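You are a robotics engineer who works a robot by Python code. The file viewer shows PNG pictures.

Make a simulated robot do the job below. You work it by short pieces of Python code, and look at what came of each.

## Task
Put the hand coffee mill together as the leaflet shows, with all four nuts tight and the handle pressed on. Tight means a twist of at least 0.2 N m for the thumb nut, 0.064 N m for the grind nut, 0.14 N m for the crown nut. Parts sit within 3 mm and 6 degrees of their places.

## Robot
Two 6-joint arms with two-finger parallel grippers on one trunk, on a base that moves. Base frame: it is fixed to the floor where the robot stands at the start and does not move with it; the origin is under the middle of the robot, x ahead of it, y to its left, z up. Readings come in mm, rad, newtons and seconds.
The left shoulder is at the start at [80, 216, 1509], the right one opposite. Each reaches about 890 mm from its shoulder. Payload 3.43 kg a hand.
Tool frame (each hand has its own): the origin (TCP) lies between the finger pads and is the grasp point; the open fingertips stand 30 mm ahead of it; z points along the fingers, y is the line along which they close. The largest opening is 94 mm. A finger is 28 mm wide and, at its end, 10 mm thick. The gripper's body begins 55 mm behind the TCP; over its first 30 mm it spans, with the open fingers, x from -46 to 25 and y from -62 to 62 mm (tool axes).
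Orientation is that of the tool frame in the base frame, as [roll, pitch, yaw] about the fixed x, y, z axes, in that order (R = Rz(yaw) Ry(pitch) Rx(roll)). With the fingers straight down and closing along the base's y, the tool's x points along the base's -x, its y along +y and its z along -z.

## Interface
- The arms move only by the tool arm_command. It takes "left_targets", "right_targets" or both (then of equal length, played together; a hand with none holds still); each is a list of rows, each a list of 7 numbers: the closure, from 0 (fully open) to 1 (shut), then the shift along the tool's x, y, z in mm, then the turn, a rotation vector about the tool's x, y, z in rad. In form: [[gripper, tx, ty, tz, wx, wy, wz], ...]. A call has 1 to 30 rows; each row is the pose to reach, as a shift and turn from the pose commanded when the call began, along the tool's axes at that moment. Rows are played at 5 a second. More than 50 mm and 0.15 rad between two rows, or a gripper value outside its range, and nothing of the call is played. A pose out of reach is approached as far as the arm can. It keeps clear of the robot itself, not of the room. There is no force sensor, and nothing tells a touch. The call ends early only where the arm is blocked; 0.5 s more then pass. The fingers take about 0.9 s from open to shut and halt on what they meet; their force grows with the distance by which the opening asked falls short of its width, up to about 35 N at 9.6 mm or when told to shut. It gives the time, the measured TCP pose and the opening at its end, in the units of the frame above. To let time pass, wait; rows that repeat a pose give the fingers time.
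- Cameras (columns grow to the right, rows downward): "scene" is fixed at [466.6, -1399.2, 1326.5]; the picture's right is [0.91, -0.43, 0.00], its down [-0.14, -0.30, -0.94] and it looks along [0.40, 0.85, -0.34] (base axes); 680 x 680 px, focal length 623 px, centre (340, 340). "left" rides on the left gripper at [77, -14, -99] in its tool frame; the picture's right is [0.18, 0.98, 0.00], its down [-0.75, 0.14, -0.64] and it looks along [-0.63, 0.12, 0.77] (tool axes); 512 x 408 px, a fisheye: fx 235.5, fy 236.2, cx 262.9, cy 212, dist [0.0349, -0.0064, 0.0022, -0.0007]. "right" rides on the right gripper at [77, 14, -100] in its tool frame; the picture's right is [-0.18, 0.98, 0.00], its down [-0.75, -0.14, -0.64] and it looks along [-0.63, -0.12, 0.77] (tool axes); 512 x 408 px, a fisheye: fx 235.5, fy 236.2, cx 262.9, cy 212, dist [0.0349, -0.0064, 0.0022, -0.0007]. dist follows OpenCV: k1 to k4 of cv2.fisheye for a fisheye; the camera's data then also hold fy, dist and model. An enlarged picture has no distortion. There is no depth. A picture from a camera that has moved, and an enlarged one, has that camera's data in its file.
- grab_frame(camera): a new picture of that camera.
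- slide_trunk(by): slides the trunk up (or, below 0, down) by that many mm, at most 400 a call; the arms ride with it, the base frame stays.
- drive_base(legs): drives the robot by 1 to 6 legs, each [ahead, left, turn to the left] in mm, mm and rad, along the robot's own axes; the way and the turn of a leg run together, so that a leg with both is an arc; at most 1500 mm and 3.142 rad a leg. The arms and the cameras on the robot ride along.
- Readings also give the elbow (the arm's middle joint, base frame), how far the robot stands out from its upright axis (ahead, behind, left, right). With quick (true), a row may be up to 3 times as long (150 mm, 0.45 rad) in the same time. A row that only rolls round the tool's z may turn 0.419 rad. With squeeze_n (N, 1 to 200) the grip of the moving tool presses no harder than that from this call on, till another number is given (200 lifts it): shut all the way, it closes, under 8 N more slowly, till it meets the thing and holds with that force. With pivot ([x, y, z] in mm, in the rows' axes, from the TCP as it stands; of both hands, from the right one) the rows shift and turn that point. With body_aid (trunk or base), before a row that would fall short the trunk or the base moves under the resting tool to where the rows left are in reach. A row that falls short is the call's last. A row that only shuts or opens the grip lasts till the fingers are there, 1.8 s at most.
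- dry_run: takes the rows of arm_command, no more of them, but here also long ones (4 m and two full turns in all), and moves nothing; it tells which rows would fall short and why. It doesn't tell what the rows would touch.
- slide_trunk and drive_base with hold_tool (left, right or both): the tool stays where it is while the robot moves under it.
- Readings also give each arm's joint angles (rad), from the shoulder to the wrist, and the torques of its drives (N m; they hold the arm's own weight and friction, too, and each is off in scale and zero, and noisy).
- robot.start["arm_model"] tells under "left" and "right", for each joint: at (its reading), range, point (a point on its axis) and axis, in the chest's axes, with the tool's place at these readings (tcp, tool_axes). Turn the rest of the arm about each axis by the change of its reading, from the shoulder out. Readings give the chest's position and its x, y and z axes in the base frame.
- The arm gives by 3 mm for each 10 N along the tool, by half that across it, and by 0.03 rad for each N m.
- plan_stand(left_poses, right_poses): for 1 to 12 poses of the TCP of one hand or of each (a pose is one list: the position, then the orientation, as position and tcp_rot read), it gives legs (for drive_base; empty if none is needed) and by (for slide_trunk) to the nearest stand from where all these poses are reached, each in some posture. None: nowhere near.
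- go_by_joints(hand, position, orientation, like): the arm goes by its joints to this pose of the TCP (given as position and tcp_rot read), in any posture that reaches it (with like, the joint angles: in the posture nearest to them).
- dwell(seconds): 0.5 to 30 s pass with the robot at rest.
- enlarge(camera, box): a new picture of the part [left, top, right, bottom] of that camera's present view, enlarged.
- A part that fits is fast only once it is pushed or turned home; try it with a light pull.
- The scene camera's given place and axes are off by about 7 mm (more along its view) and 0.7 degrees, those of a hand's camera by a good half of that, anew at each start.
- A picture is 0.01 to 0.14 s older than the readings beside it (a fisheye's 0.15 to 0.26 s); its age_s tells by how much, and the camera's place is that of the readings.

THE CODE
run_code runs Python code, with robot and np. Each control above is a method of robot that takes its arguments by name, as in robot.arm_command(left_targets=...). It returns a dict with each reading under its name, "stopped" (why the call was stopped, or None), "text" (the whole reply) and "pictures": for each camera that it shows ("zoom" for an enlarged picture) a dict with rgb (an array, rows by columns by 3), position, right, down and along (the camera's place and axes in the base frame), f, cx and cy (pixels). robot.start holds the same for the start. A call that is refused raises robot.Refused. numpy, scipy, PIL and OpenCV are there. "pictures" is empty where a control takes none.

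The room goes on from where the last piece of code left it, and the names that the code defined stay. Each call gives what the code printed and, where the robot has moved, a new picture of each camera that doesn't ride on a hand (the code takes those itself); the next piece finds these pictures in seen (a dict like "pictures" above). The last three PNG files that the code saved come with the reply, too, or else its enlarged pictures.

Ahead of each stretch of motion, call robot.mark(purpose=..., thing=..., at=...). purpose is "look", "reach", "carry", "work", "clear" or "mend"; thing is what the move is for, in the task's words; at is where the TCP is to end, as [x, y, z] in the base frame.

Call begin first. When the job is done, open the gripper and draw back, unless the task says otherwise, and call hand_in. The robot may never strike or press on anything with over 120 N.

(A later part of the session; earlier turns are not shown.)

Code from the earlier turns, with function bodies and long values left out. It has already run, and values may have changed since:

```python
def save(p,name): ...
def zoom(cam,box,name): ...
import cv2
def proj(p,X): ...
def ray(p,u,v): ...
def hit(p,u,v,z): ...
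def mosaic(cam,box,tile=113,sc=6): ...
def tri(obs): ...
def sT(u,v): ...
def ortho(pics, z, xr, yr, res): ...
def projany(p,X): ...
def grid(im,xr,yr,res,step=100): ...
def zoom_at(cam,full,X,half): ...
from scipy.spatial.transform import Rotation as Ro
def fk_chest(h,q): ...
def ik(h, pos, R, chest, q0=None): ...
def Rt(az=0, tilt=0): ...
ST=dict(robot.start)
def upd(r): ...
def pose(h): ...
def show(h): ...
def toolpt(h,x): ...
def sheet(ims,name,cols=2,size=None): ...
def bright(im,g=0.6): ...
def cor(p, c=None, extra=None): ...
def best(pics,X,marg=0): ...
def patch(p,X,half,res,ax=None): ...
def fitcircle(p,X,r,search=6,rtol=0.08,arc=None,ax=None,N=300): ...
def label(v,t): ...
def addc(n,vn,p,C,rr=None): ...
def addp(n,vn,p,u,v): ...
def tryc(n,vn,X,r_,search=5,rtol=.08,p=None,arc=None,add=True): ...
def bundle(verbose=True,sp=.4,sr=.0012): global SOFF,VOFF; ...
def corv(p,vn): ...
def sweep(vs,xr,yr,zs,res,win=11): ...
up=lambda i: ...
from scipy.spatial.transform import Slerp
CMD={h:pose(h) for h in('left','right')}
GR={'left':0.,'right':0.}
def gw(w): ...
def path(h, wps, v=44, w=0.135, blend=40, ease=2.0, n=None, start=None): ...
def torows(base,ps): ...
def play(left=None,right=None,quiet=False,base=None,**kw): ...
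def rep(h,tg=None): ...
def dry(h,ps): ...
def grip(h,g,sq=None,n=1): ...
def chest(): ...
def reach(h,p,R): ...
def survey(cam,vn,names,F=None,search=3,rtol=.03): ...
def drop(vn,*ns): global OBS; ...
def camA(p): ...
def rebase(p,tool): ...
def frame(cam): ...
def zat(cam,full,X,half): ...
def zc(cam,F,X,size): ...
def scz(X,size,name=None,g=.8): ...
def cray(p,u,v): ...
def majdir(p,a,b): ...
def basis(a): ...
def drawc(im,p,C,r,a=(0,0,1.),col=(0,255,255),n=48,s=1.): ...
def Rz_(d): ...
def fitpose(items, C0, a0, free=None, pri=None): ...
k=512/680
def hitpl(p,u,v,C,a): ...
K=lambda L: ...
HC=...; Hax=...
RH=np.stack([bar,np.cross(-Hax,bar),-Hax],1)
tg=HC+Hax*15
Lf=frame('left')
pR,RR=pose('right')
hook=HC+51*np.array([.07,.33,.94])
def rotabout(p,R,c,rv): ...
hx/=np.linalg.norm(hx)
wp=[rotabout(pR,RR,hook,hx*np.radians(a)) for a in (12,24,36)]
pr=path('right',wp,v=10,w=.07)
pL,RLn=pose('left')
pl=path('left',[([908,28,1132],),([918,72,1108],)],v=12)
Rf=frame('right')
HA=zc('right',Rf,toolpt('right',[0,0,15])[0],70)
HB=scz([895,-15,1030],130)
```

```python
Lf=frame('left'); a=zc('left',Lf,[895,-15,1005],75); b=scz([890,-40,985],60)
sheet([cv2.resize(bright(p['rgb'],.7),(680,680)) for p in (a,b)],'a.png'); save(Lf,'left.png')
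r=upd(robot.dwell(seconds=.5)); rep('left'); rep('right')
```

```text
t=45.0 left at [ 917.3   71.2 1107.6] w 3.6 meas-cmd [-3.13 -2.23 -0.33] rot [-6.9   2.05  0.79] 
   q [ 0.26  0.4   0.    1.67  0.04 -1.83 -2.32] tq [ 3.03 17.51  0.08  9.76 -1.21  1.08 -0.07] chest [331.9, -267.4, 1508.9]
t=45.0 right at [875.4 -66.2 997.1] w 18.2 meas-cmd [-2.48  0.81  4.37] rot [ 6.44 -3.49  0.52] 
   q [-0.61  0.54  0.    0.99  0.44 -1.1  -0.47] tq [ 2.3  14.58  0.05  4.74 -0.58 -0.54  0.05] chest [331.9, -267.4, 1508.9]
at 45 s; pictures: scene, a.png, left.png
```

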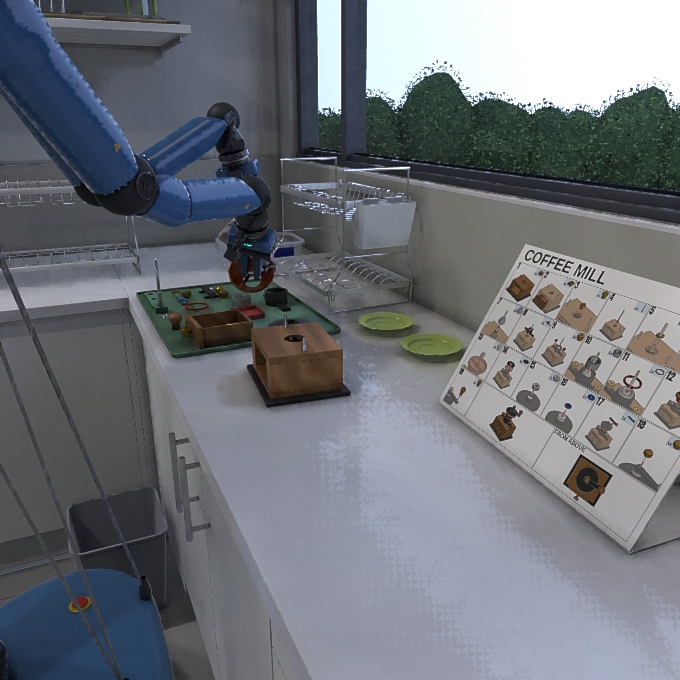

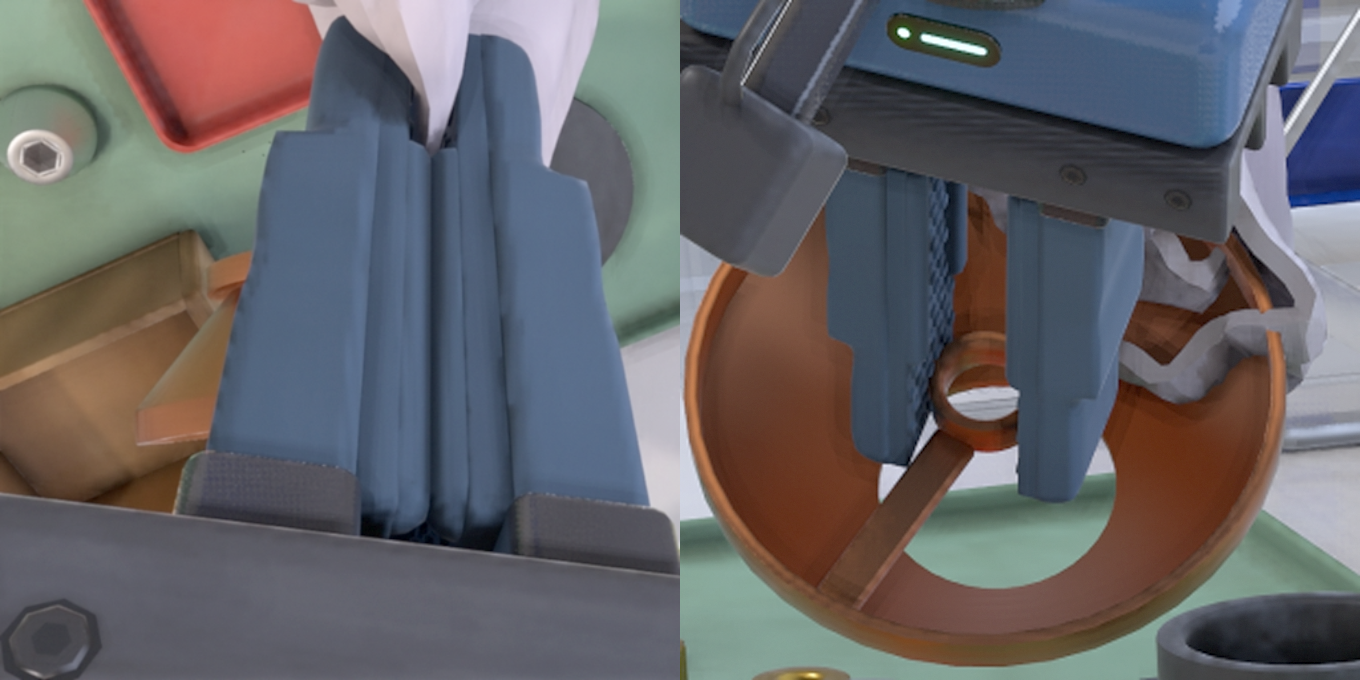

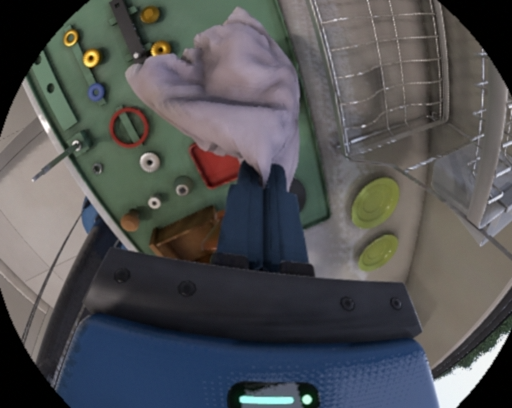

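```python
cb,ca=cor(b),cor(HA)
HC2,Hax2,fr2=fitpose([(cb,0,52,[(8,400),(30,495),(300,642),(603,420),(590,320),(568,515)]),(cb,-1,0,[(303,380)]),(cb,-38,0,[(318,478)]),
 (ca,0,52,K([(140,330),(152,250),(200,185),(350,135),(500,213),(540,300),(535,390),(490,465),(170,440)])),(ca,-1,0,K([(335,352)]))],[882,-55,980],[-.1,-.7,.7])
pR,RR=pose('right'); print('in tool',RR.T@(HC2-pR),RR.T@Hax2)
o=[]
for p in (b,HA):
    im=cv2.resize(bright(p['rgb'],.7),(680,680)); s=680/p['rgb'].shape[0]
    for h_,r_ in ((0,52),(-1,10),(-38,20.5)): drawc(im,cor(p),HC2+Hax2*h_,r_,Hax2,s=s)
    o.append(im)
sheet(o,'a.png')
print(toolpt('left',[0,0,25]),RR)
```

```text
C [877.52 -57.58 983.92] axis [-0.255, -0.702, 0.665] az -109.9 el 41.7 {} rms 1.16
in tool [ 0.05 -0.17 15.89] [ 0.25 -0.   -0.97]
[[ 923.23   71.68 1083.32]] [[-0.54 -0.83  0.13]
 [-0.66  0.51  0.55]
 [-0.52  0.21 -0.83]]
at 45 s; pictures: a.png
```

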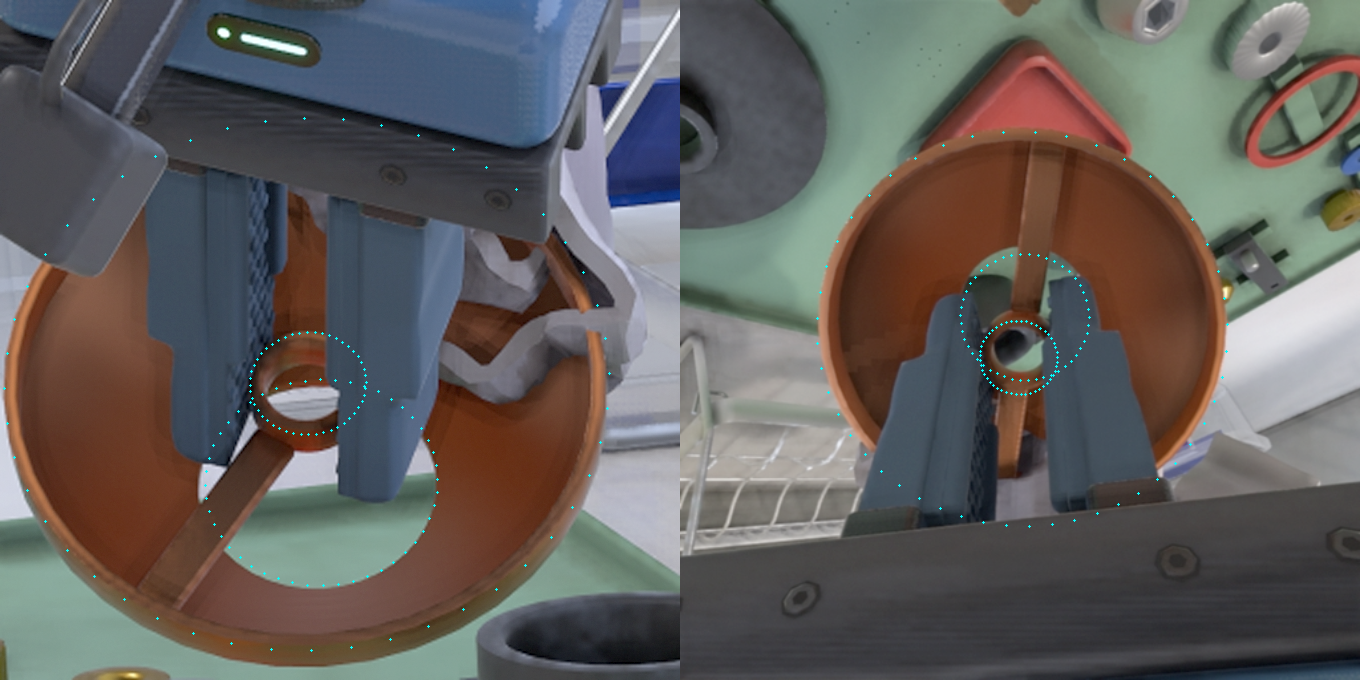

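```python
hubT=np.array([0,0,21.])
def tcp_for(X,R,loc): return np.array(X,float)-R@np.array(loc,float)
pR,RR=pose('right'); h0=pR+RR@hubT; h1=np.array([868,-67,1020.]); R1=Rt(62,80)
sl=Slerp([0,1],Ro.from_matrix([RR,R1])); wp=[(tcp_for(h0+(h1-h0)*t,sl(t).as_matrix(),hubT),sl(t).as_matrix()) for t in (.33,.66,1)]
pr=path('right',wp,v=14,w=.09); dry('right',pr); print(reach('right',*wp[-1]))
robot.mark(purpose='mend',thing='hopper caught in the cloth',at=wp[-1][0].tolist())
play(right=pr); rep('left')
Rf=frame('right'); HA=zc('right',Rf,toolpt('right',[0,0,15])[0],70); HB=scz([885,-25,1040],130)
sheet([cv2.resize(bright(p['rgb'],.7),(680,680)) for p in (HB,HA)],'a.png')
```

```text
dry right every row is in reach
(array([-0.56,  0.22,  0.  ,  1.14,  1.59, -0.52, -1.7 ]), 0.0)
t=48.0 right at [ 858.2  -84.6 1019.5] w 18.3 meas-cmd [-2.66  1.29  0.05] rot [0.42 0.65 1.52] | off target [-0.09  0.66 -4.15] [-6.02  4.14  1.01] 
   q [-0.56  0.22  0.    1.13  1.59 -0.51 -1.69] tq [ 1.84 12.45  0.11  7.39  0.52 -0.09 -0.02] chest [331.8, -267.5, 1508.9]
t=48.0 left at [ 917.2   71.7 1108.2] w 3.6 meas-cmd [-3.23 -1.73  0.27] rot [-6.9   2.05  0.79] 
   q [ 0.26  0.4   0.    1.67  0.04 -1.83 -2.32] tq [ 2.37 15.77  0.32  8.44 -1.07  1.04 -0.04] chest [331.8, -267.5, 1508.9]
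at 49 s; pictures: scene, a.png
```

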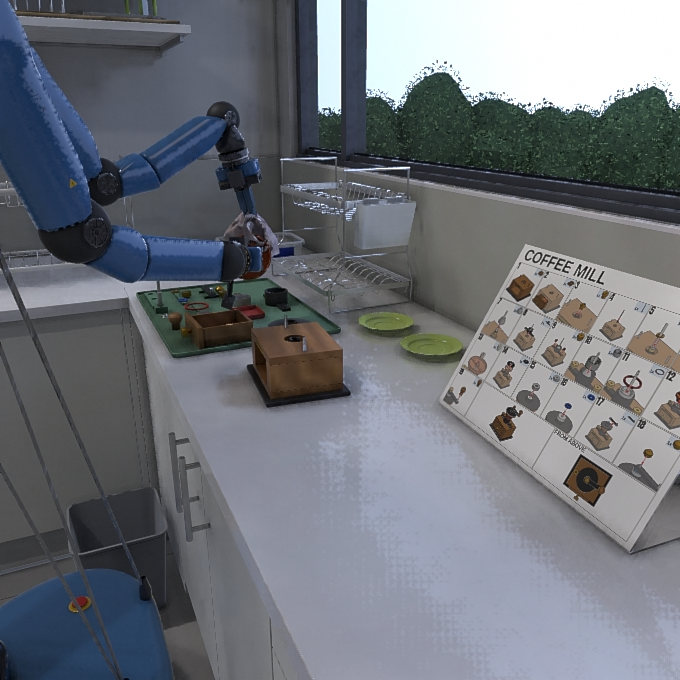

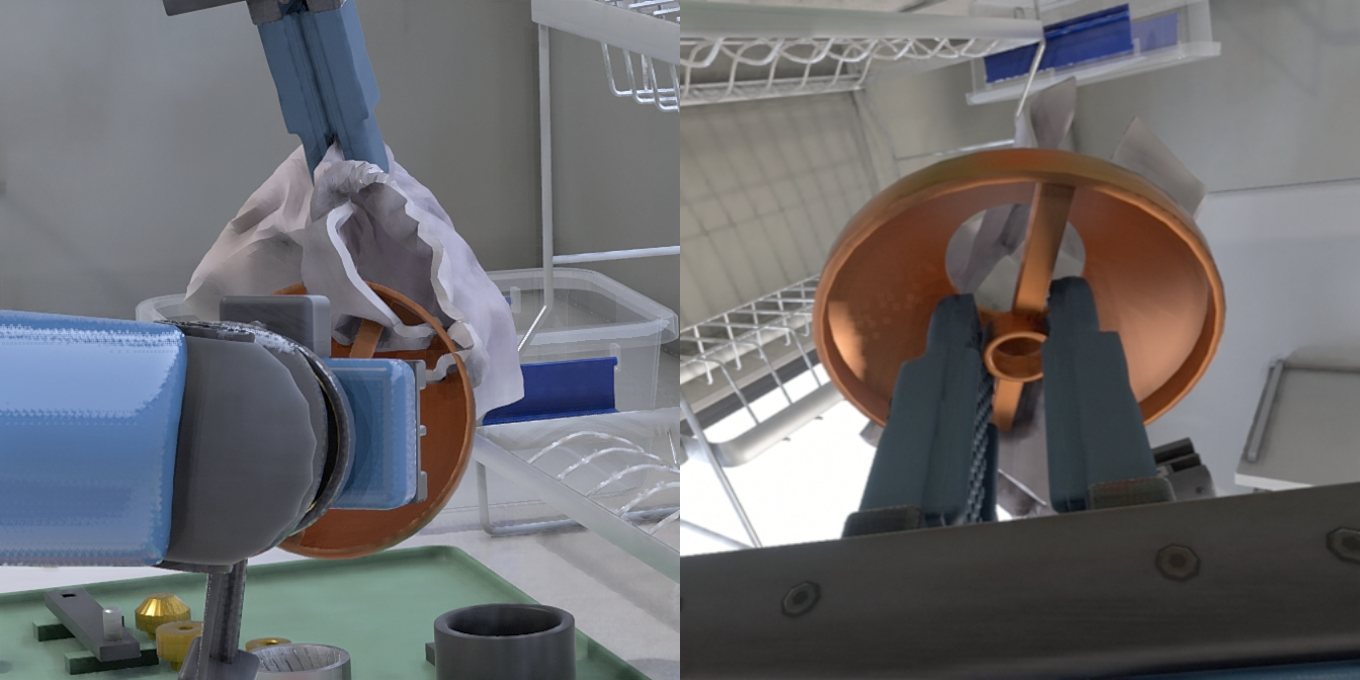

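```python
ca=cor(HA); pR,RR=pose('right')
HC2,Hax2,fr2=fitpose([(ca,0,52,K([(135,320),(163,250),(230,195),(340,171),(440,187),(510,237),(543,310),(520,385),(475,425),(160,385),(200,425)])),(ca,-1,0,K([(336,357)]))],toolpt('right',[0,0,16])[0],[-.3,-.7,.6],pri=lambda C,a,f:[3*(RR.T@(C-pR))[1],100*(RR.T@a)[1]])
print('in tool',RR.T@(HC2-pR),RR.T@Hax2,np.degrees(np.arctan2(-(RR.T@Hax2)[0],-(RR.T@Hax2)[2])))
o=[]
for p in (HB,HA):
    im=cv2.resize(bright(p['rgb'],.7),(680,680)); s=680/p['rgb'].shape[0]
    for h_,r_ in ((0,52),(-1,10),(-38,20.5)): drawc(im,cor(p),HC2+Hax2*h_,r_,Hax2,s=s)
    o.append(im)
sheet(o,'a.png')
```

```text
C [ 868.31  -66.05 1018.73] axis [-0.425, -0.815, 0.393] az -117.5 el 23.1 {} rms 0.64
in tool [-3.06 -0.24 20.92] [-0.22 -0.01 -0.98] 12.710648443605985
at 49 s; pictures: a.png
```

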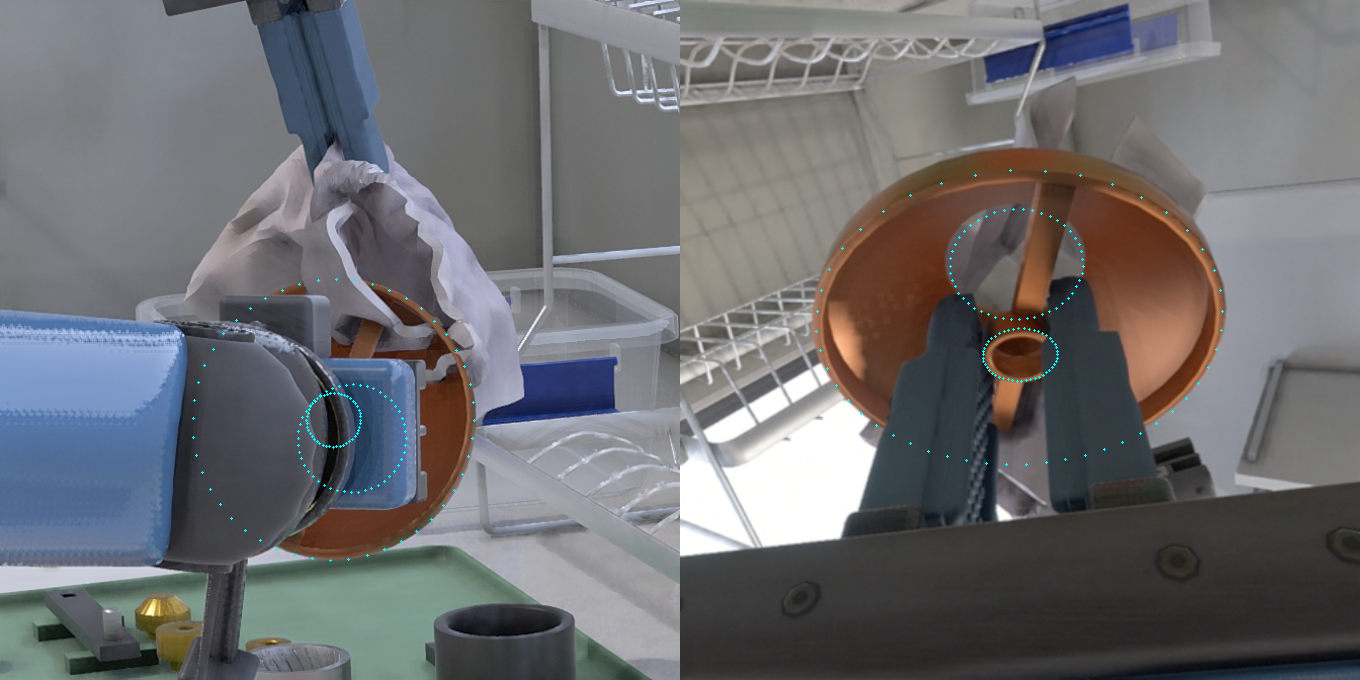

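```python
pR,RR=pose('right'); pL,RLn=pose('left'); hubT=np.array([-2,0,24.]); h0=pR+RR@hubT; h1=np.array([875,-60,985.]); R1=Rt(62,45)
sl=Slerp([0,1],Ro.from_matrix([RR,R1])); wp=[(tcp_for(h0+(h1-h0)*t,sl(t).as_matrix(),hubT),sl(t).as_matrix()) for t in (.33,.66,1)]
RL2=Rt(0,20)@Rz_(119); d=np.array([np.cos(np.radians(62)),np.sin(np.radians(62)),0]); pinT=np.array([0,0,25.])
pin=h1+14*d+[0,0,112]
pl=path('left',[(tcp_for([908,30,1085],RLn,pinT),),(tcp_for(pin,RL2,pinT),RL2)],n=14)
pr=path('right',wp,n=12); pr=[(pR,RR,1.)]*2+pr
for (a,Ra,_),(b_,Rb,_) in zip(pl,pr):
    ax_=Rb@np.array([-.22,0,-.975]); u=Rb@np.array([-.975,0,.22]); hk=b_+Rb@np.array([-3,0,21.])+50*u; v=a+Ra@pinT-hk
    print(round(np.linalg.norm(v)),round(np.degrees(np.arctan2(v@u,v@ax_))),end=' | ')
dry('left',pl); dry('right',pr); print(reach('left',tcp_for(pin+[0,0,30],RL2,pinT),RL2))
```

```text
128 148 | 120 147 | 109 145 | 97 139 | 85 129 | 75 118 | 67 104 | 62 88 | 60 71 | 63 54 | 68 38 | 77 25 | 84 17 | 87 14 | dry left every row is in reach
dry right every row is in reach
(array([ 0.02,  0.24,  0.  ,  2.03,  0.  , -1.92, -2.09]), 0.0)
at 49 s; pictures: scene
```

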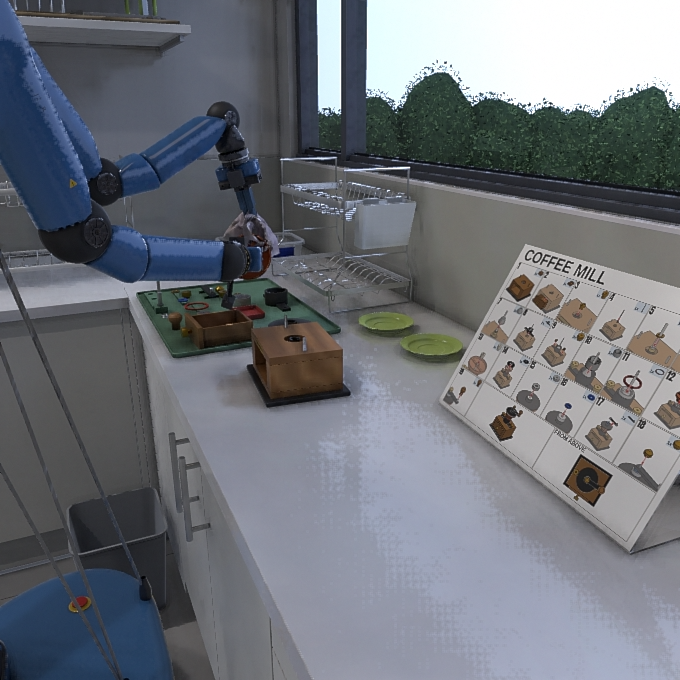

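```python
N=16; pr=path('right',wp,n=11); pr=[(pR,RR,1.)]+pr+[pr[-1]]*(N-12)
def hookframe(b_,Rb): ax_=Rb@np.array([-.22,0,-.975]); u=Rb@np.array([-.975,0,.22]); return b_+Rb@np.array([-3,0,21.])+50*u,ax_,u
hk,ax_,u=hookframe(pR,RR); v0=pL+RLn@pinT-hk; s0=v0@np.cross(ax_,u)
sL=Slerp([0,1],Ro.from_matrix([RLn,RL2])); pl=[]
for i,(b_,Rb,_) in enumerate(pr):
    t=(i+1)/N; e=t*t*(3-2*t); ph=np.radians(148+(14-148)*e); D=92+(130-92)*max(0,1-(i+1)/4.)**1.5
    hk,ax_,u=hookframe(b_,Rb); X=hk+D*(np.cos(ph)*ax_+np.sin(ph)*u)+s0*(1-e)*np.cross(ax_,u); R=sL(e).as_matrix(); pl.append((tcp_for(X,R,pinT),R,1.))
print(np.array([p[0] for p in pl]))
r=dry('left',pl)
if 'every row' in r['text']:
    robot.mark(purpose='mend',thing='hopper caught in the cloth',at=pl[-1][0].tolist())
    play(left=pl,right=pr)
    Rf=frame('right'); HA=zc('right',Rf,toolpt('right',[0,0,15])[0],70); HB=scz([885,-35,1030],110)
    sheet([cv2.resize(bright(p['rgb'],.7),(680,680)) for p in (HB,HA)],'a.png')
```

```text
[[ 911.09   59.78 1109.9 ]
 [ 906.23   49.5  1112.59]
 [ 903.67   42.63 1112.92]
 [ 903.15   39.   1113.58]
 [ 904.02   37.63 1117.44]
 [ 903.96   34.27 1122.1 ]
 [ 902.91   28.87 1126.58]
 [ 900.94   21.68 1129.92]
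 [ 898.3    13.23 1131.43]
 [ 895.35    4.3  1130.73]
 [ 891.4    -6.16 1129.77]
 [ 885.8   -19.08 1130.01]
 [ 880.09  -31.66 1129.56]
 [ 875.76  -41.25 1127.82]
 [ 873.03  -47.3  1126.06]
 [ 872.08  -49.42 1125.33]]
dry left every row is in reach
t=52.7 left at [ 872.   -48.4 1122.3] w 3.6 meas-cmd [-3.18 -0.63 -1.82] rot [ 5.37  5.2  -0.31] | off target [-0.08  1.02 -3.03] [12.27  3.15 -1.12] 
   q [ 0.01  0.21  0.    1.99 -0.01 -1.85 -2.09] tq [-0.34 12.13  0.33  8.61  0.49  0.39 -0.08] chest [331.7, -267.5, 1508.9]
t=52.7 right at [ 865.8  -79.1 1002.7] w 18.3 meas-cmd [-3.25 -1.56  2.19] rot [ 6.44 -2.08  2.43] | off target [-0.57 -2.87  2.14] [ 6.03 -2.73  0.91] 
   q [-0.62  0.34  0.    1.24  0.42 -0.89 -0.61] tq [-0.67 15.3   0.11  7.16  0.2   0.6  -0.04] chest [331.7, -267.5, 1508.9]
at 54 s; pictures: scene, a.png
```

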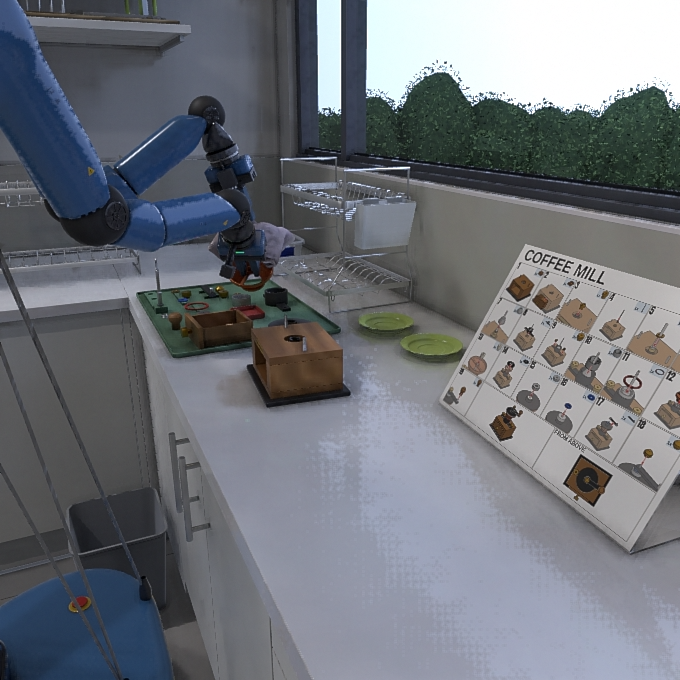

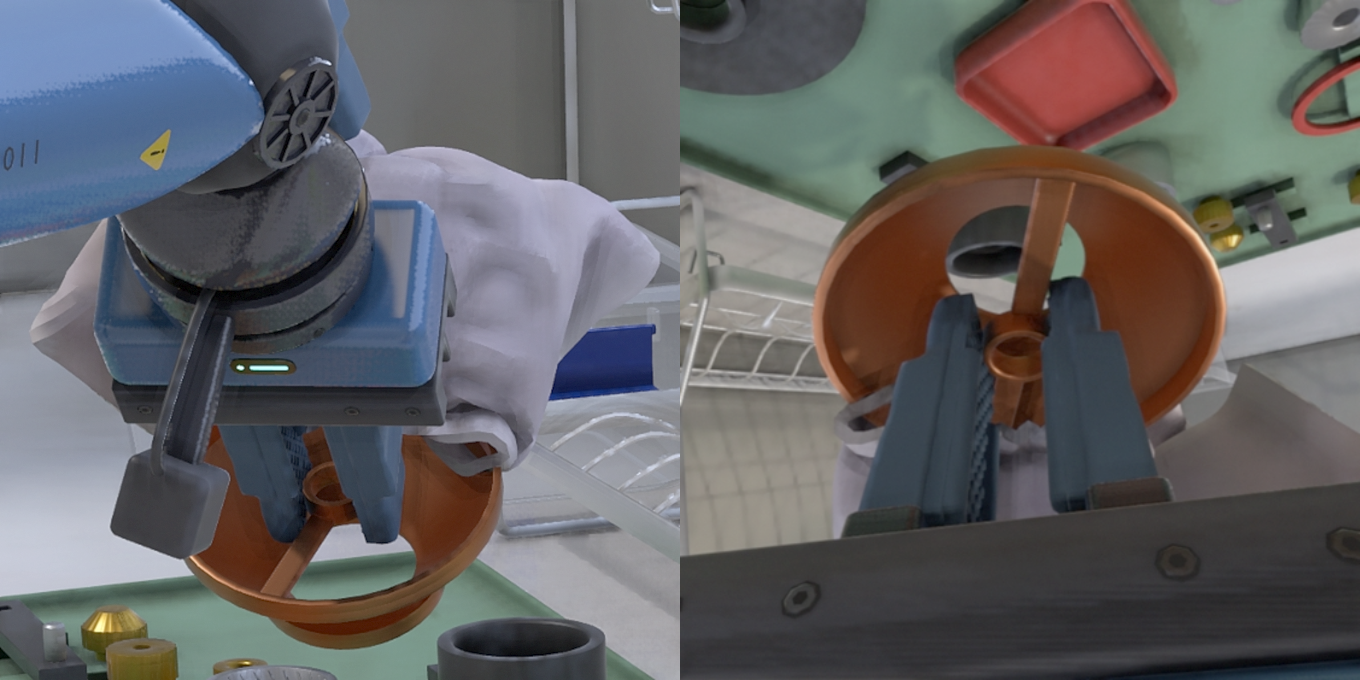

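```python
pL,RLn=pose('left'); pR,RR=pose('right')
robot.mark(purpose='mend',thing='hopper caught in the cloth',at=(pL+[-2,-6,25]).tolist())
pl=path('left',[(pL+[-2,-6,25],)],n=6); dry('left',pl); play(left=pl); rep('right')
Rf=frame('right'); HA=zc('right',Rf,toolpt('right',[0,0,15])[0],70); HB=scz([885,-35,1030],110)
sheet([cv2.resize(bright(p['rgb'],.7),(680,680)) for p in (HB,HA)],'a.png')
```

```text
dry left every row is in reach
t=56.4 left at [ 870.8  -53.5 1148.3] w 3.6 meas-cmd [-2.25  0.14 -0.85] rot [ 5.83  6.07 -0.13] | off target [0.8 0.9 1. ] [0.46 0.87 0.18] 
   q [-0.01  0.24  0.    2.03 -0.02 -1.93 -2.08] tq [ 0.1  13.36  0.01  8.57  0.47  0.53 -0.05] chest [331.9, -267.6, 1508.9]
t=56.4 right at [ 866.6  -78.  1004.6] w 18.4 meas-cmd [-2.45 -0.46  4.09] rot [10.3  -3.34  4.15] 
   q [-0.62  0.34  0.    1.24  0.42 -0.89 -0.61] tq [-0.58 14.03  0.03  6.3   0.07  0.3  -0.05] chest [331.9, -267.6, 1508.9]
at 58 s; pictures: scene, a.png
```

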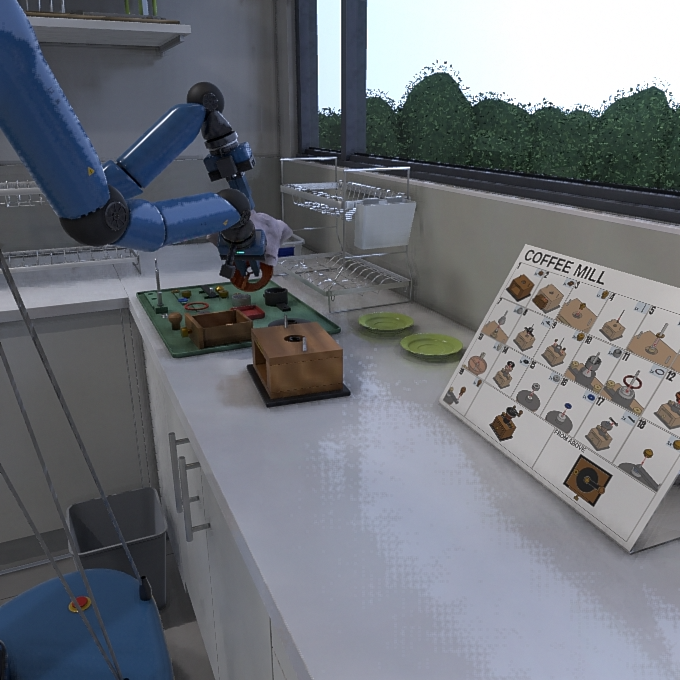

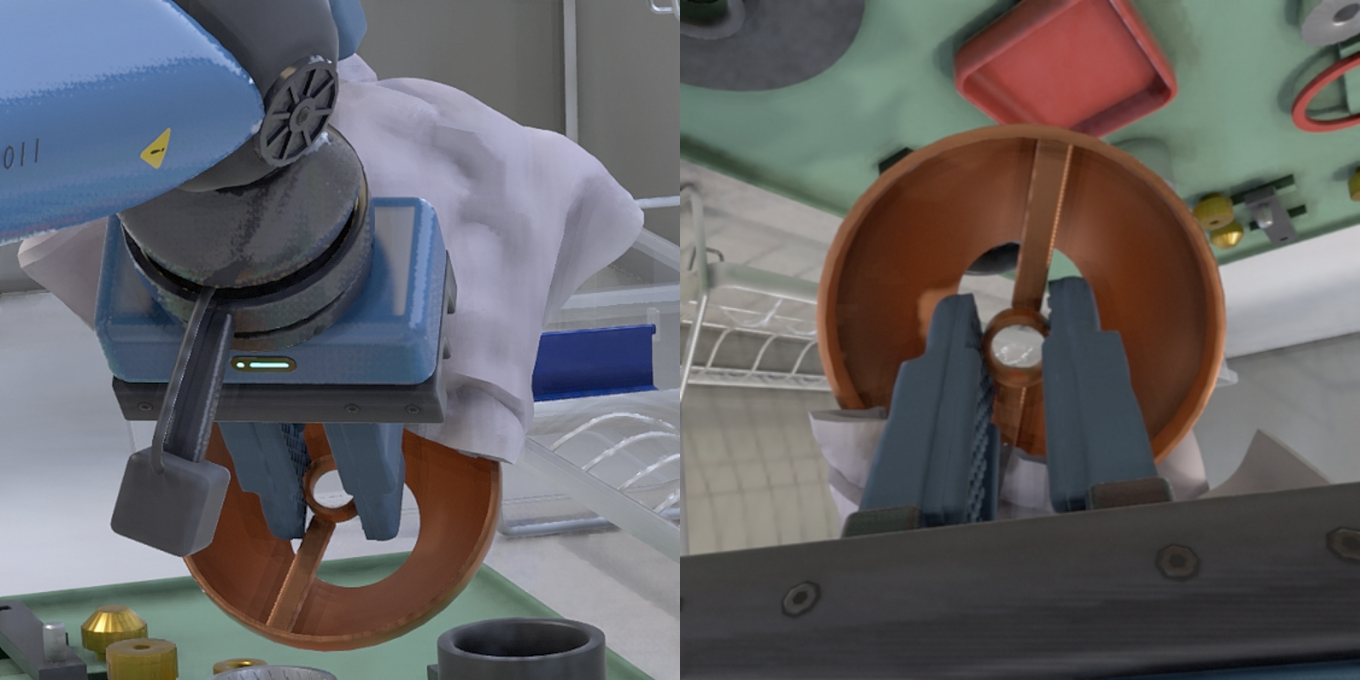

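```python
pR,RR=pose('right'); hk=toolpt('right',[-45,0,5])[0]
a=zc('right',Rf,hk,55); b=scz(hk+[20,0,-10],40); Lf=frame('left'); c=zc('left',Lf,hk,110)
sheet([cv2.resize(bright(a['rgb'],.55)[::-1,::-1],(680,680),interpolation=cv2.INTER_CUBIC),bright(b['rgb'],.6)],'a.png'); sheet([Lf['rgb'],c['rgb']],'b.png')
```

```text
at 62 s; pictures: a.png, b.png
```

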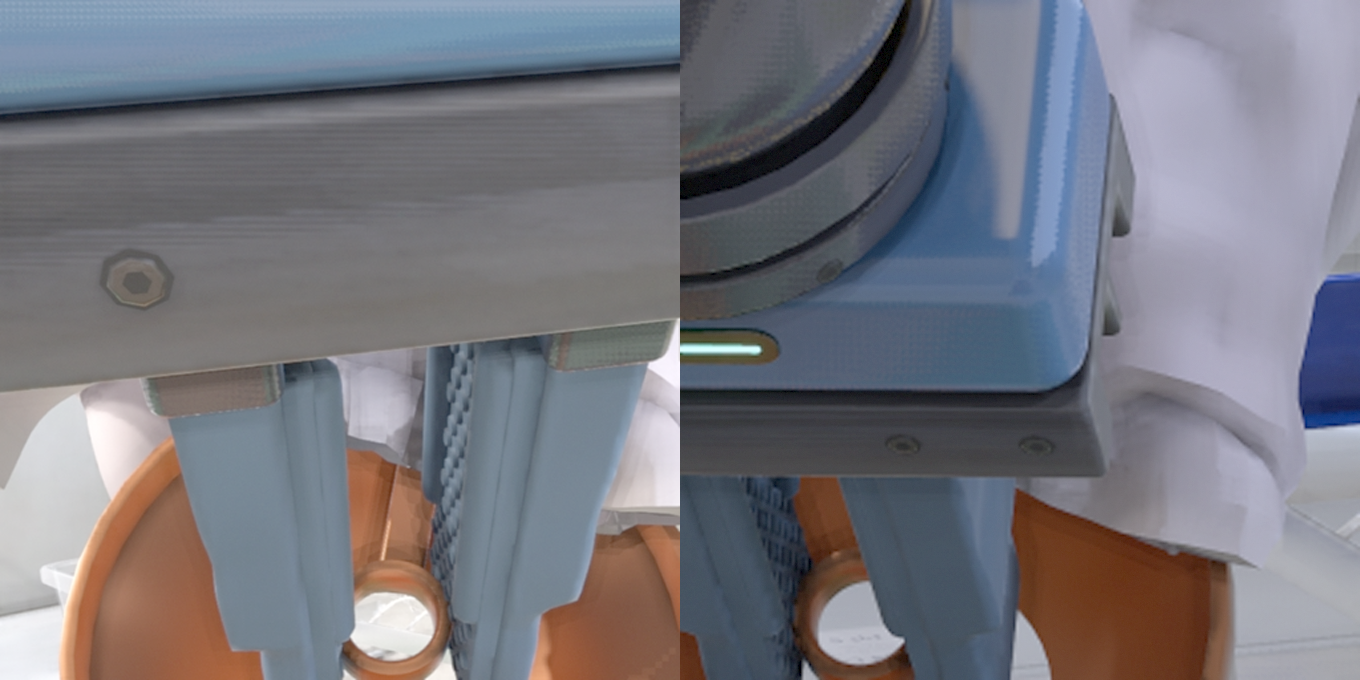

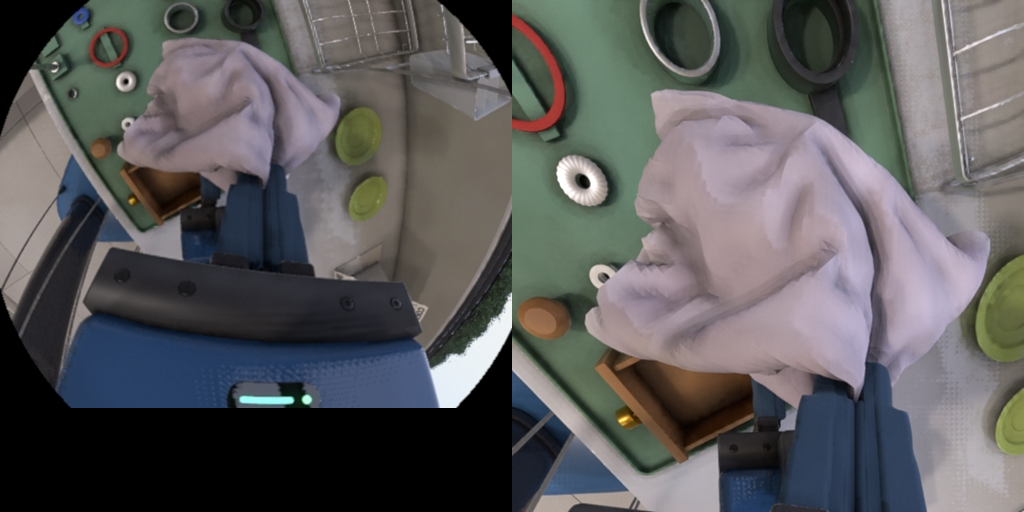

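```python
pL,RLn=pose('left'); hub=toolpt('right',[-1,0,23])[0]; e=np.cos(np.radians(56))*d+[0,0,np.sin(np.radians(56))]
RL3=Rt(8,23)@Rz_(127)
robot.mark(purpose='mend',thing='hopper caught in the cloth',at=tcp_for(hub+190*e,RL3,pinT).tolist())
e0=np.cos(np.radians(68))*d+[0,0,np.sin(np.radians(68))]
pl=path('left',[(tcp_for(hub+152*e0,RL3,pinT),RL3),(tcp_for(hub+174*e,RL3,pinT),RL3)],v=10); dry('left',pl+path('left',[(tcp_for(hub+200*e,RL3,pinT),RL3)],n=1))
play(left=pl); rep('right'); Fs=[(ST['left_joint torques'][0]-.3)/.51/e[1]]
for D in (183,191,199):
    if Fs[-1]>16 or Fs[-1]<max(Fs)-3 or Fs[-1]<2.5 or ST['right_width']<16: break
    play(left=path('left',[(tcp_for(hub+D*e,RL3,pinT),RL3)],n=2)); rep('right'); Fs.append((ST['left_joint torques'][0]-.3)/.51/e[1])
print(Fs)
Rf=frame('right'); HA=zc('right',Rf,toolpt('right',[0,0,15])[0],70); HB=scz([885,-35,1030],110)
sheet([cv2.resize(bright(p['rgb'],.7),(680,680)) for p in (HB,HA)],'a.png')
```

```text
dry left every row is in reach
t=65.7 left at [ 909.9   21.7 1156.4] w 3.6 meas-cmd [-2.88  0.08 -0.74] rot [-3.7   3.53 -7.69] | off target [-0.7  -0.01 -0.09] [-9.54 -2.52 -7.53] 
   q [ 0.15  0.33  0.    1.92  0.02 -1.84 -2.23] tq [ 2.13 17.26  0.2  10.29 -0.71  1.75 -0.09] chest [331.9, -267.4, 1508.9]
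t=65.7 right at [ 868.4  -77.5 1006.1] w 18.3 meas-cmd [-0.65  0.04  5.59] rot [11.35 -5.63  2.59] 
   q [-0.62  0.35  0.    1.24  0.42 -0.89 -0.61] tq [ 0.78  9.4   0.21  3.61 -0.52 -0.78 -0.08] chest [331.9, -267.4, 1508.9]
t=66.7 left at [ 912.6   24.8 1161.5] w 3.6 meas-cmd [-3.18 -1.27 -3.22] rot [-7.5   5.7  -7.61] | off target [-0.36 -1.35 -2.45] [-3.79  2.18  0.09] 
   q [ 0.16  0.34  0.    1.91  0.01 -1.85 -2.23] tq [ 3.46 20.17  0.17 11.65 -1.2   2.38 -0.03] chest [332.0, -267.5, 1508.9]
t=66.7 right at [ 867.4  -74.1 1008.9] w 18.3 meas-cmd [-1.65  3.44  8.39] rot [ 17.1  -11.86  -0.26] 
   q [-0.62  0.35  0.    1.25  0.42 -0.89 -0.61] tq [ 1.35  5.96  0.17  1.21 -0.95 -1.74 -0.06] chest [332.0, -267.5, 1508.9]
t=67.8 left at [ 911.7   29.4 1168.1] w 3.7 meas-cmd [-6.45 -1.93 -5.75] rot [-4.63  7.8  -6.79] | off target [-3.36 -0.7  -2.48] [2.88 2.09 0.8 ] 
   q [ 0.17  0.35  0.    1.92  0.01 -1.87 -2.24] tq [ 4.59 23.43  0.17 13.11 -1.72  3.02 -0.04] chest [331.8, -267.5, 1508.9]
t=67.8 right at [ 869.3  -74.3 1011.8] w 18.3 meas-cmd [ 0.25  3.24 11.29] rot [ 23.29 -15.14  -0.27] 
   q [-0.62  0.35  0.    1.25  0.43 -0.89 -0.61] tq [ 2.4   0.8   0.03 -1.58 -1.63 -2.76 -0.07] chest [331.8, -267.5, 1508.9]
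[np.float64(7.26748820258521), np.float64(12.549323890802878), np.float64(17.03689857327353)]
at 69 s; pictures: scene, a.png
```

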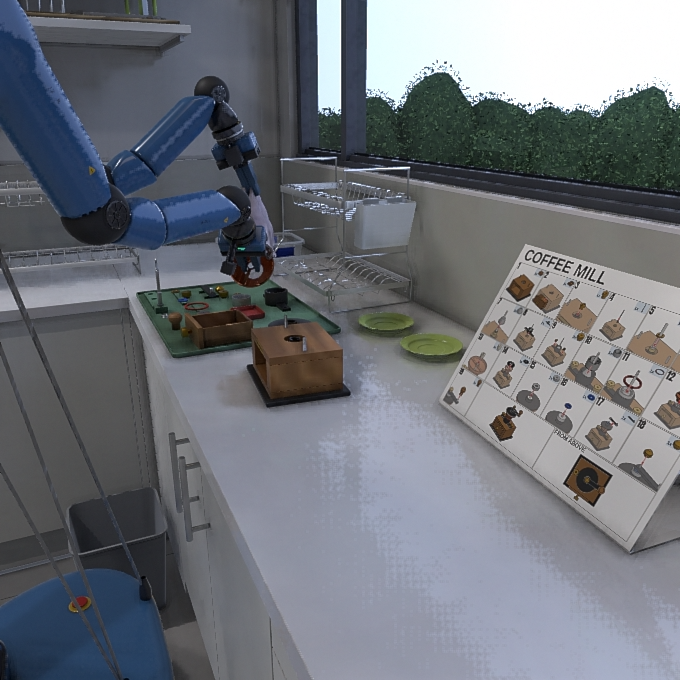

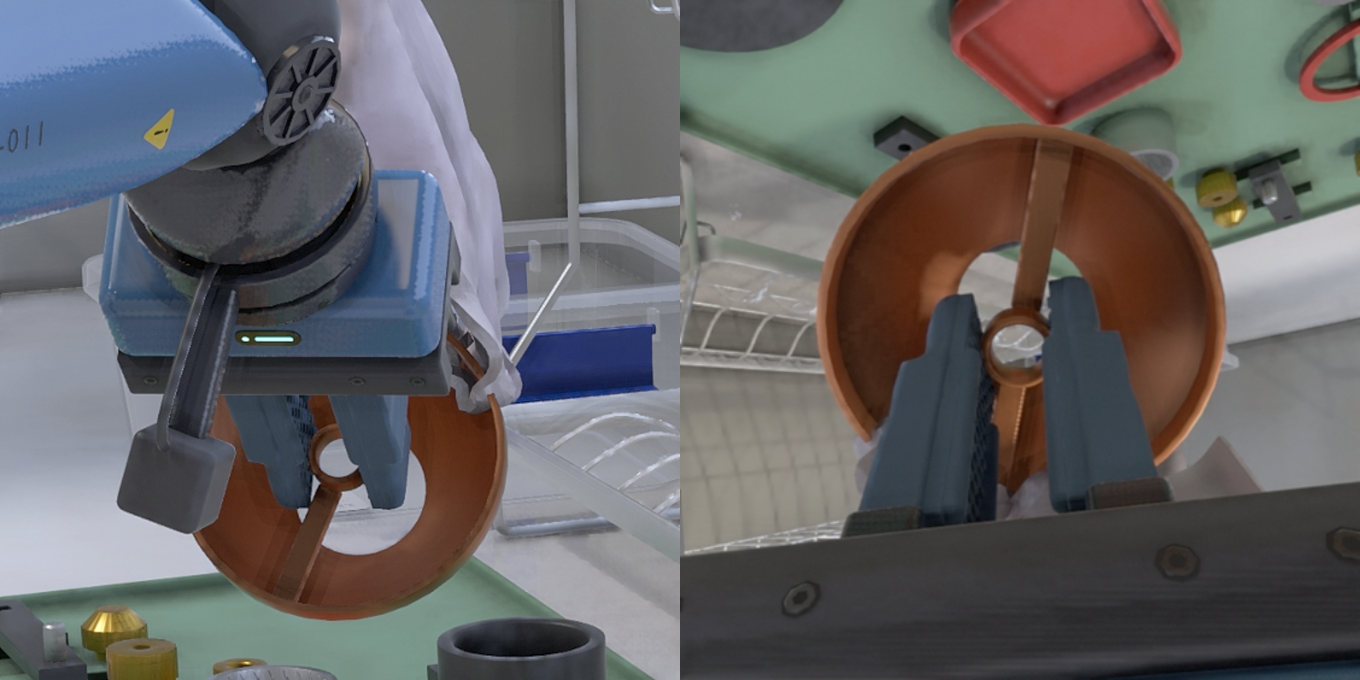

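```python
def tocmd(h,wps,**kw): return path(h,wps,start=(CMD[h][0]+BIAS[h][0],BIAS[h][1]@CMD[h][1]),**kw)
BIAS={'left':(np.array([-3,0,-.5]),np.eye(3)),'right':(np.array([-2.5,-.5,2.5]),np.eye(3))}
def cmdpose(h): return (CMD[h][0]+BIAS[h][0],BIAS[h][1]@CMD[h][1])
tl=tcp_for([898,-24,1121],RL3,pinT)
robot.mark(purpose='mend',thing='hopper caught in the cloth',at=tl.tolist())
play(left=tocmd('left',[(tl,RL3)],v=14),base={'left':cmdpose('left')})
upd(robot.arm_command(right_targets=[[gw(27),0,0,0,0,0,0]])); GR['right']=gw(27)
pR,RR=pose('right'); hub=pR+RR@np.array([-1,0,23.]); R1=Rt(66,68)
sl=Slerp([0,1],Ro.from_matrix([RR,R1])); wp=[(tcp_for(hub,sl(t).as_matrix(),[-1,0,23-6*t]),sl(t).as_matrix()) for t in (.5,1)]
play(right=path('right',wp,w=.09)); rep('left')
Rf=frame('right'); HA=zc('right',Rf,toolpt('right',[0,0,15])[0],70); HB=scz([885,-45,1000],90)
sheet([cv2.resize(bright(p['rgb'],.7),(680,680)) for p in (HB,HA)],'a.png')
```

```text
t=71.2 left at [ 889.2  -25.  1146.2] w 3.6 meas-cmd [-2.13  0.36  1.69] rot [ 0.23 -0.93 -4.15] | off target [0.87 0.36 2.19] [ 0.23 -0.93 -4.15] 
   q [ 0.04  0.25  0.    1.99 -0.04 -1.84 -2.14] tq [ 0.52 11.67  0.17  7.61 -0.01  0.43 -0.06] chest [331.9, -267.5, 1508.9]
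t=74.1 right at [867.1 -78.7 992.9] w 27.2 meas-cmd [-3.33 -1.42  2.48] rot [2.9  1.76 1.36] | off target [-0.68 -2.48 -0.01] [ 0.87  1.5  -2.07] 
   q [-0.55  0.3   0.    1.05  1.21 -0.59 -1.39] tq [ 0.2  15.22  0.19  7.54  0.61  0.13 -0.04] chest [331.8, -267.6, 1508.9]
t=74.1 left at [ 889.1  -25.  1145.9] w 3.6 meas-cmd [-2.23  0.36  1.39] rot [ 1.11  0.8  -3.68] 
   q [ 0.04  0.25  0.    1.99 -0.04 -1.84 -2.14] tq [ 0.7  11.99  0.32  8.06 -0.12  0.6  -0.02] chest [331.8, -267.6, 1508.9]
at 75 s; pictures: scene, a.png
```

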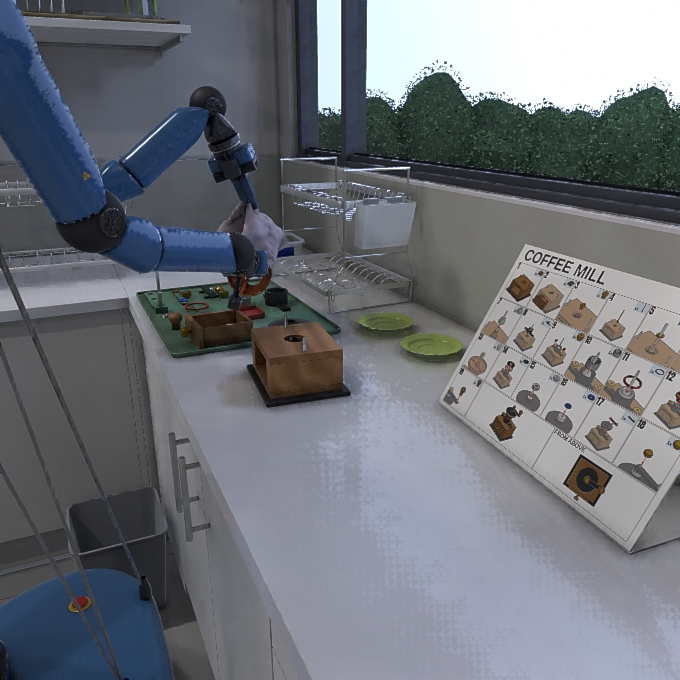

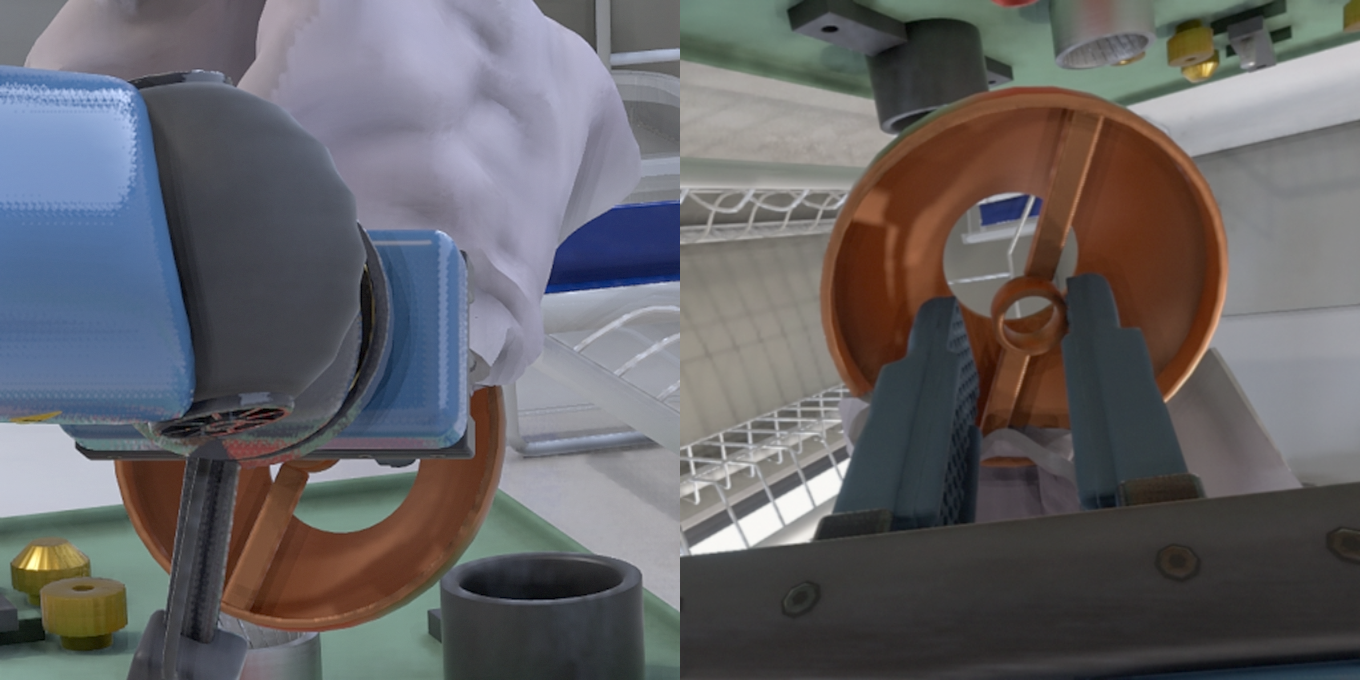

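```python
ca,cb=cor(HA),cor(HB); pR,RR=pose('right')
HC2,Hax2,fr2=fitpose([(ca,0,52,K([(141,290),(156,215),(210,135),(330,94),(430,110),(500,165),(545,270),(530,350),(495,400),(165,375),(330,467)])),(ca,-1,0,K([(350,323)])),(ca,'ht','rt',K([(263,258),(285,210),(332,192),(385,213),(398,255),(280,298)])),
   (cb,0,52,[(117,470),(150,555),(300,627),(440,570),(497,450)])],toolpt('right',[0,0,20])[0],-RR[:,2],dict(ht=-38,rt=20.5))
print('in tool',RR.T@(HC2-pR),RR.T@Hax2)
be=hitpl(ca,408*k,115*k,HC2-4*Hax2,Hax2); bar=be-HC2; bar-=Hax2*(bar@Hax2); bar/=np.linalg.norm(bar); print(RR.T@bar)
o=[]
for p in (HB,HA):
    im=cv2.resize(bright(p['rgb'],.7),(680,680)); s=680/p['rgb'].shape[0]
    for h_,r_ in ((0,52),(-1,10),(fr2['ht'],fr2['rt'])): drawc(im,cor(p),HC2+Hax2*h_,r_,Hax2,s=s)
    o.append(im)
sheet(o,'a.png')
```

```text
C [871.95 -58.63 979.06] axis [-0.488, -0.793, 0.364] az -121.6 el 21.4 {'ht': -42.7, 'rt': 21.6} rms 1.05
in tool [ 5.24  3.75 24.01] [ 0.01  0.12 -0.99]
[0.91 0.42 0.06]
at 75 s; pictures: a.png
```

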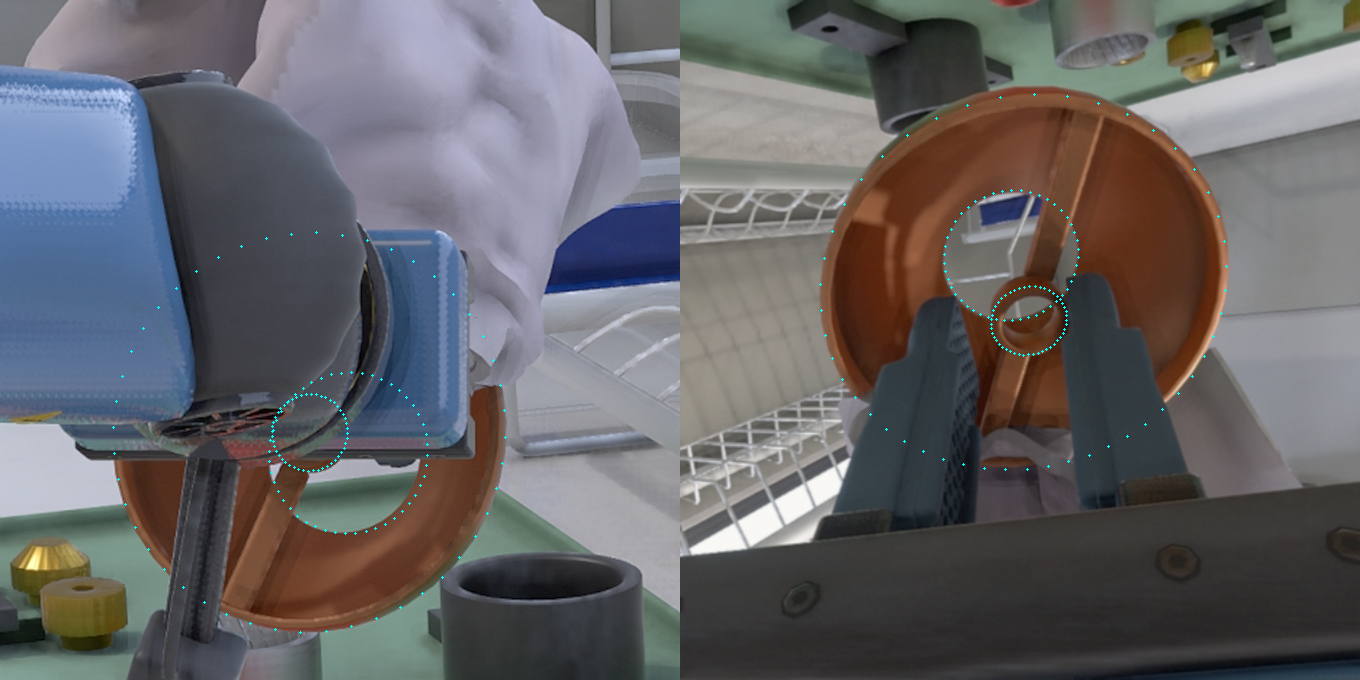

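```python
C=HC2+1.5*(ca['position']-HC2)/np.linalg.norm(ca['position']-HC2)
b2=bar+.15*RR[:,0]; b2-=Hax2*(b2@Hax2); b2/=np.linalg.norm(b2)
RH=np.stack([b2,np.cross(-Hax2,b2),-Hax2],1); tg=C-6*Hax2
pr=path('right',[(C+22*Hax2,RH,gw(26)),(tg,RH,gw(23.5))],v=10,w=.1,blend=5); dry('right',pr)
robot.mark(purpose='mend',thing='hopper caught in the cloth',at=tg.tolist())
play(right=pr); grip('right',1.0)
Rf=frame('right'); HA=zc('right',Rf,toolpt('right',[0,0,5])[0],70); HB=scz([885,-45,1000],90)
sheet([cv2.resize(bright(p['rgb'],.7),(680,680)) for p in (HB,HA)],'a.png')
```

```text
dry right every row is in reach
t=77.5 right at [874.8 -53.4 976.4] w 24.3 meas-cmd [-2.77  0.42  2.27] rot [ 1.52  0.28 -1.6 ] | off target [ 0.62  1.78 -0.26] [-1.38 -1.47 -2.96] 
   q [-0.64  0.35  0.    0.92  1.32 -0.36 -1.12] tq [-0.36 15.93  0.2   7.45  0.3   0.24  0.04] chest [331.9, -267.5, 1508.9]
t=78.2 right at [875.  -53.3 976.1] w 19.1 meas-cmd [-2.57  0.52  1.97] rot [-0.18  2.93 -6.36] 
   q [-0.64  0.35  0.    0.92  1.32 -0.36 -1.12] tq [-0.12 16.16  0.2   7.55  0.34  0.16 -0.03] chest [331.9, -267.5, 1508.9]
at 79 s; pictures: scene, a.png
```

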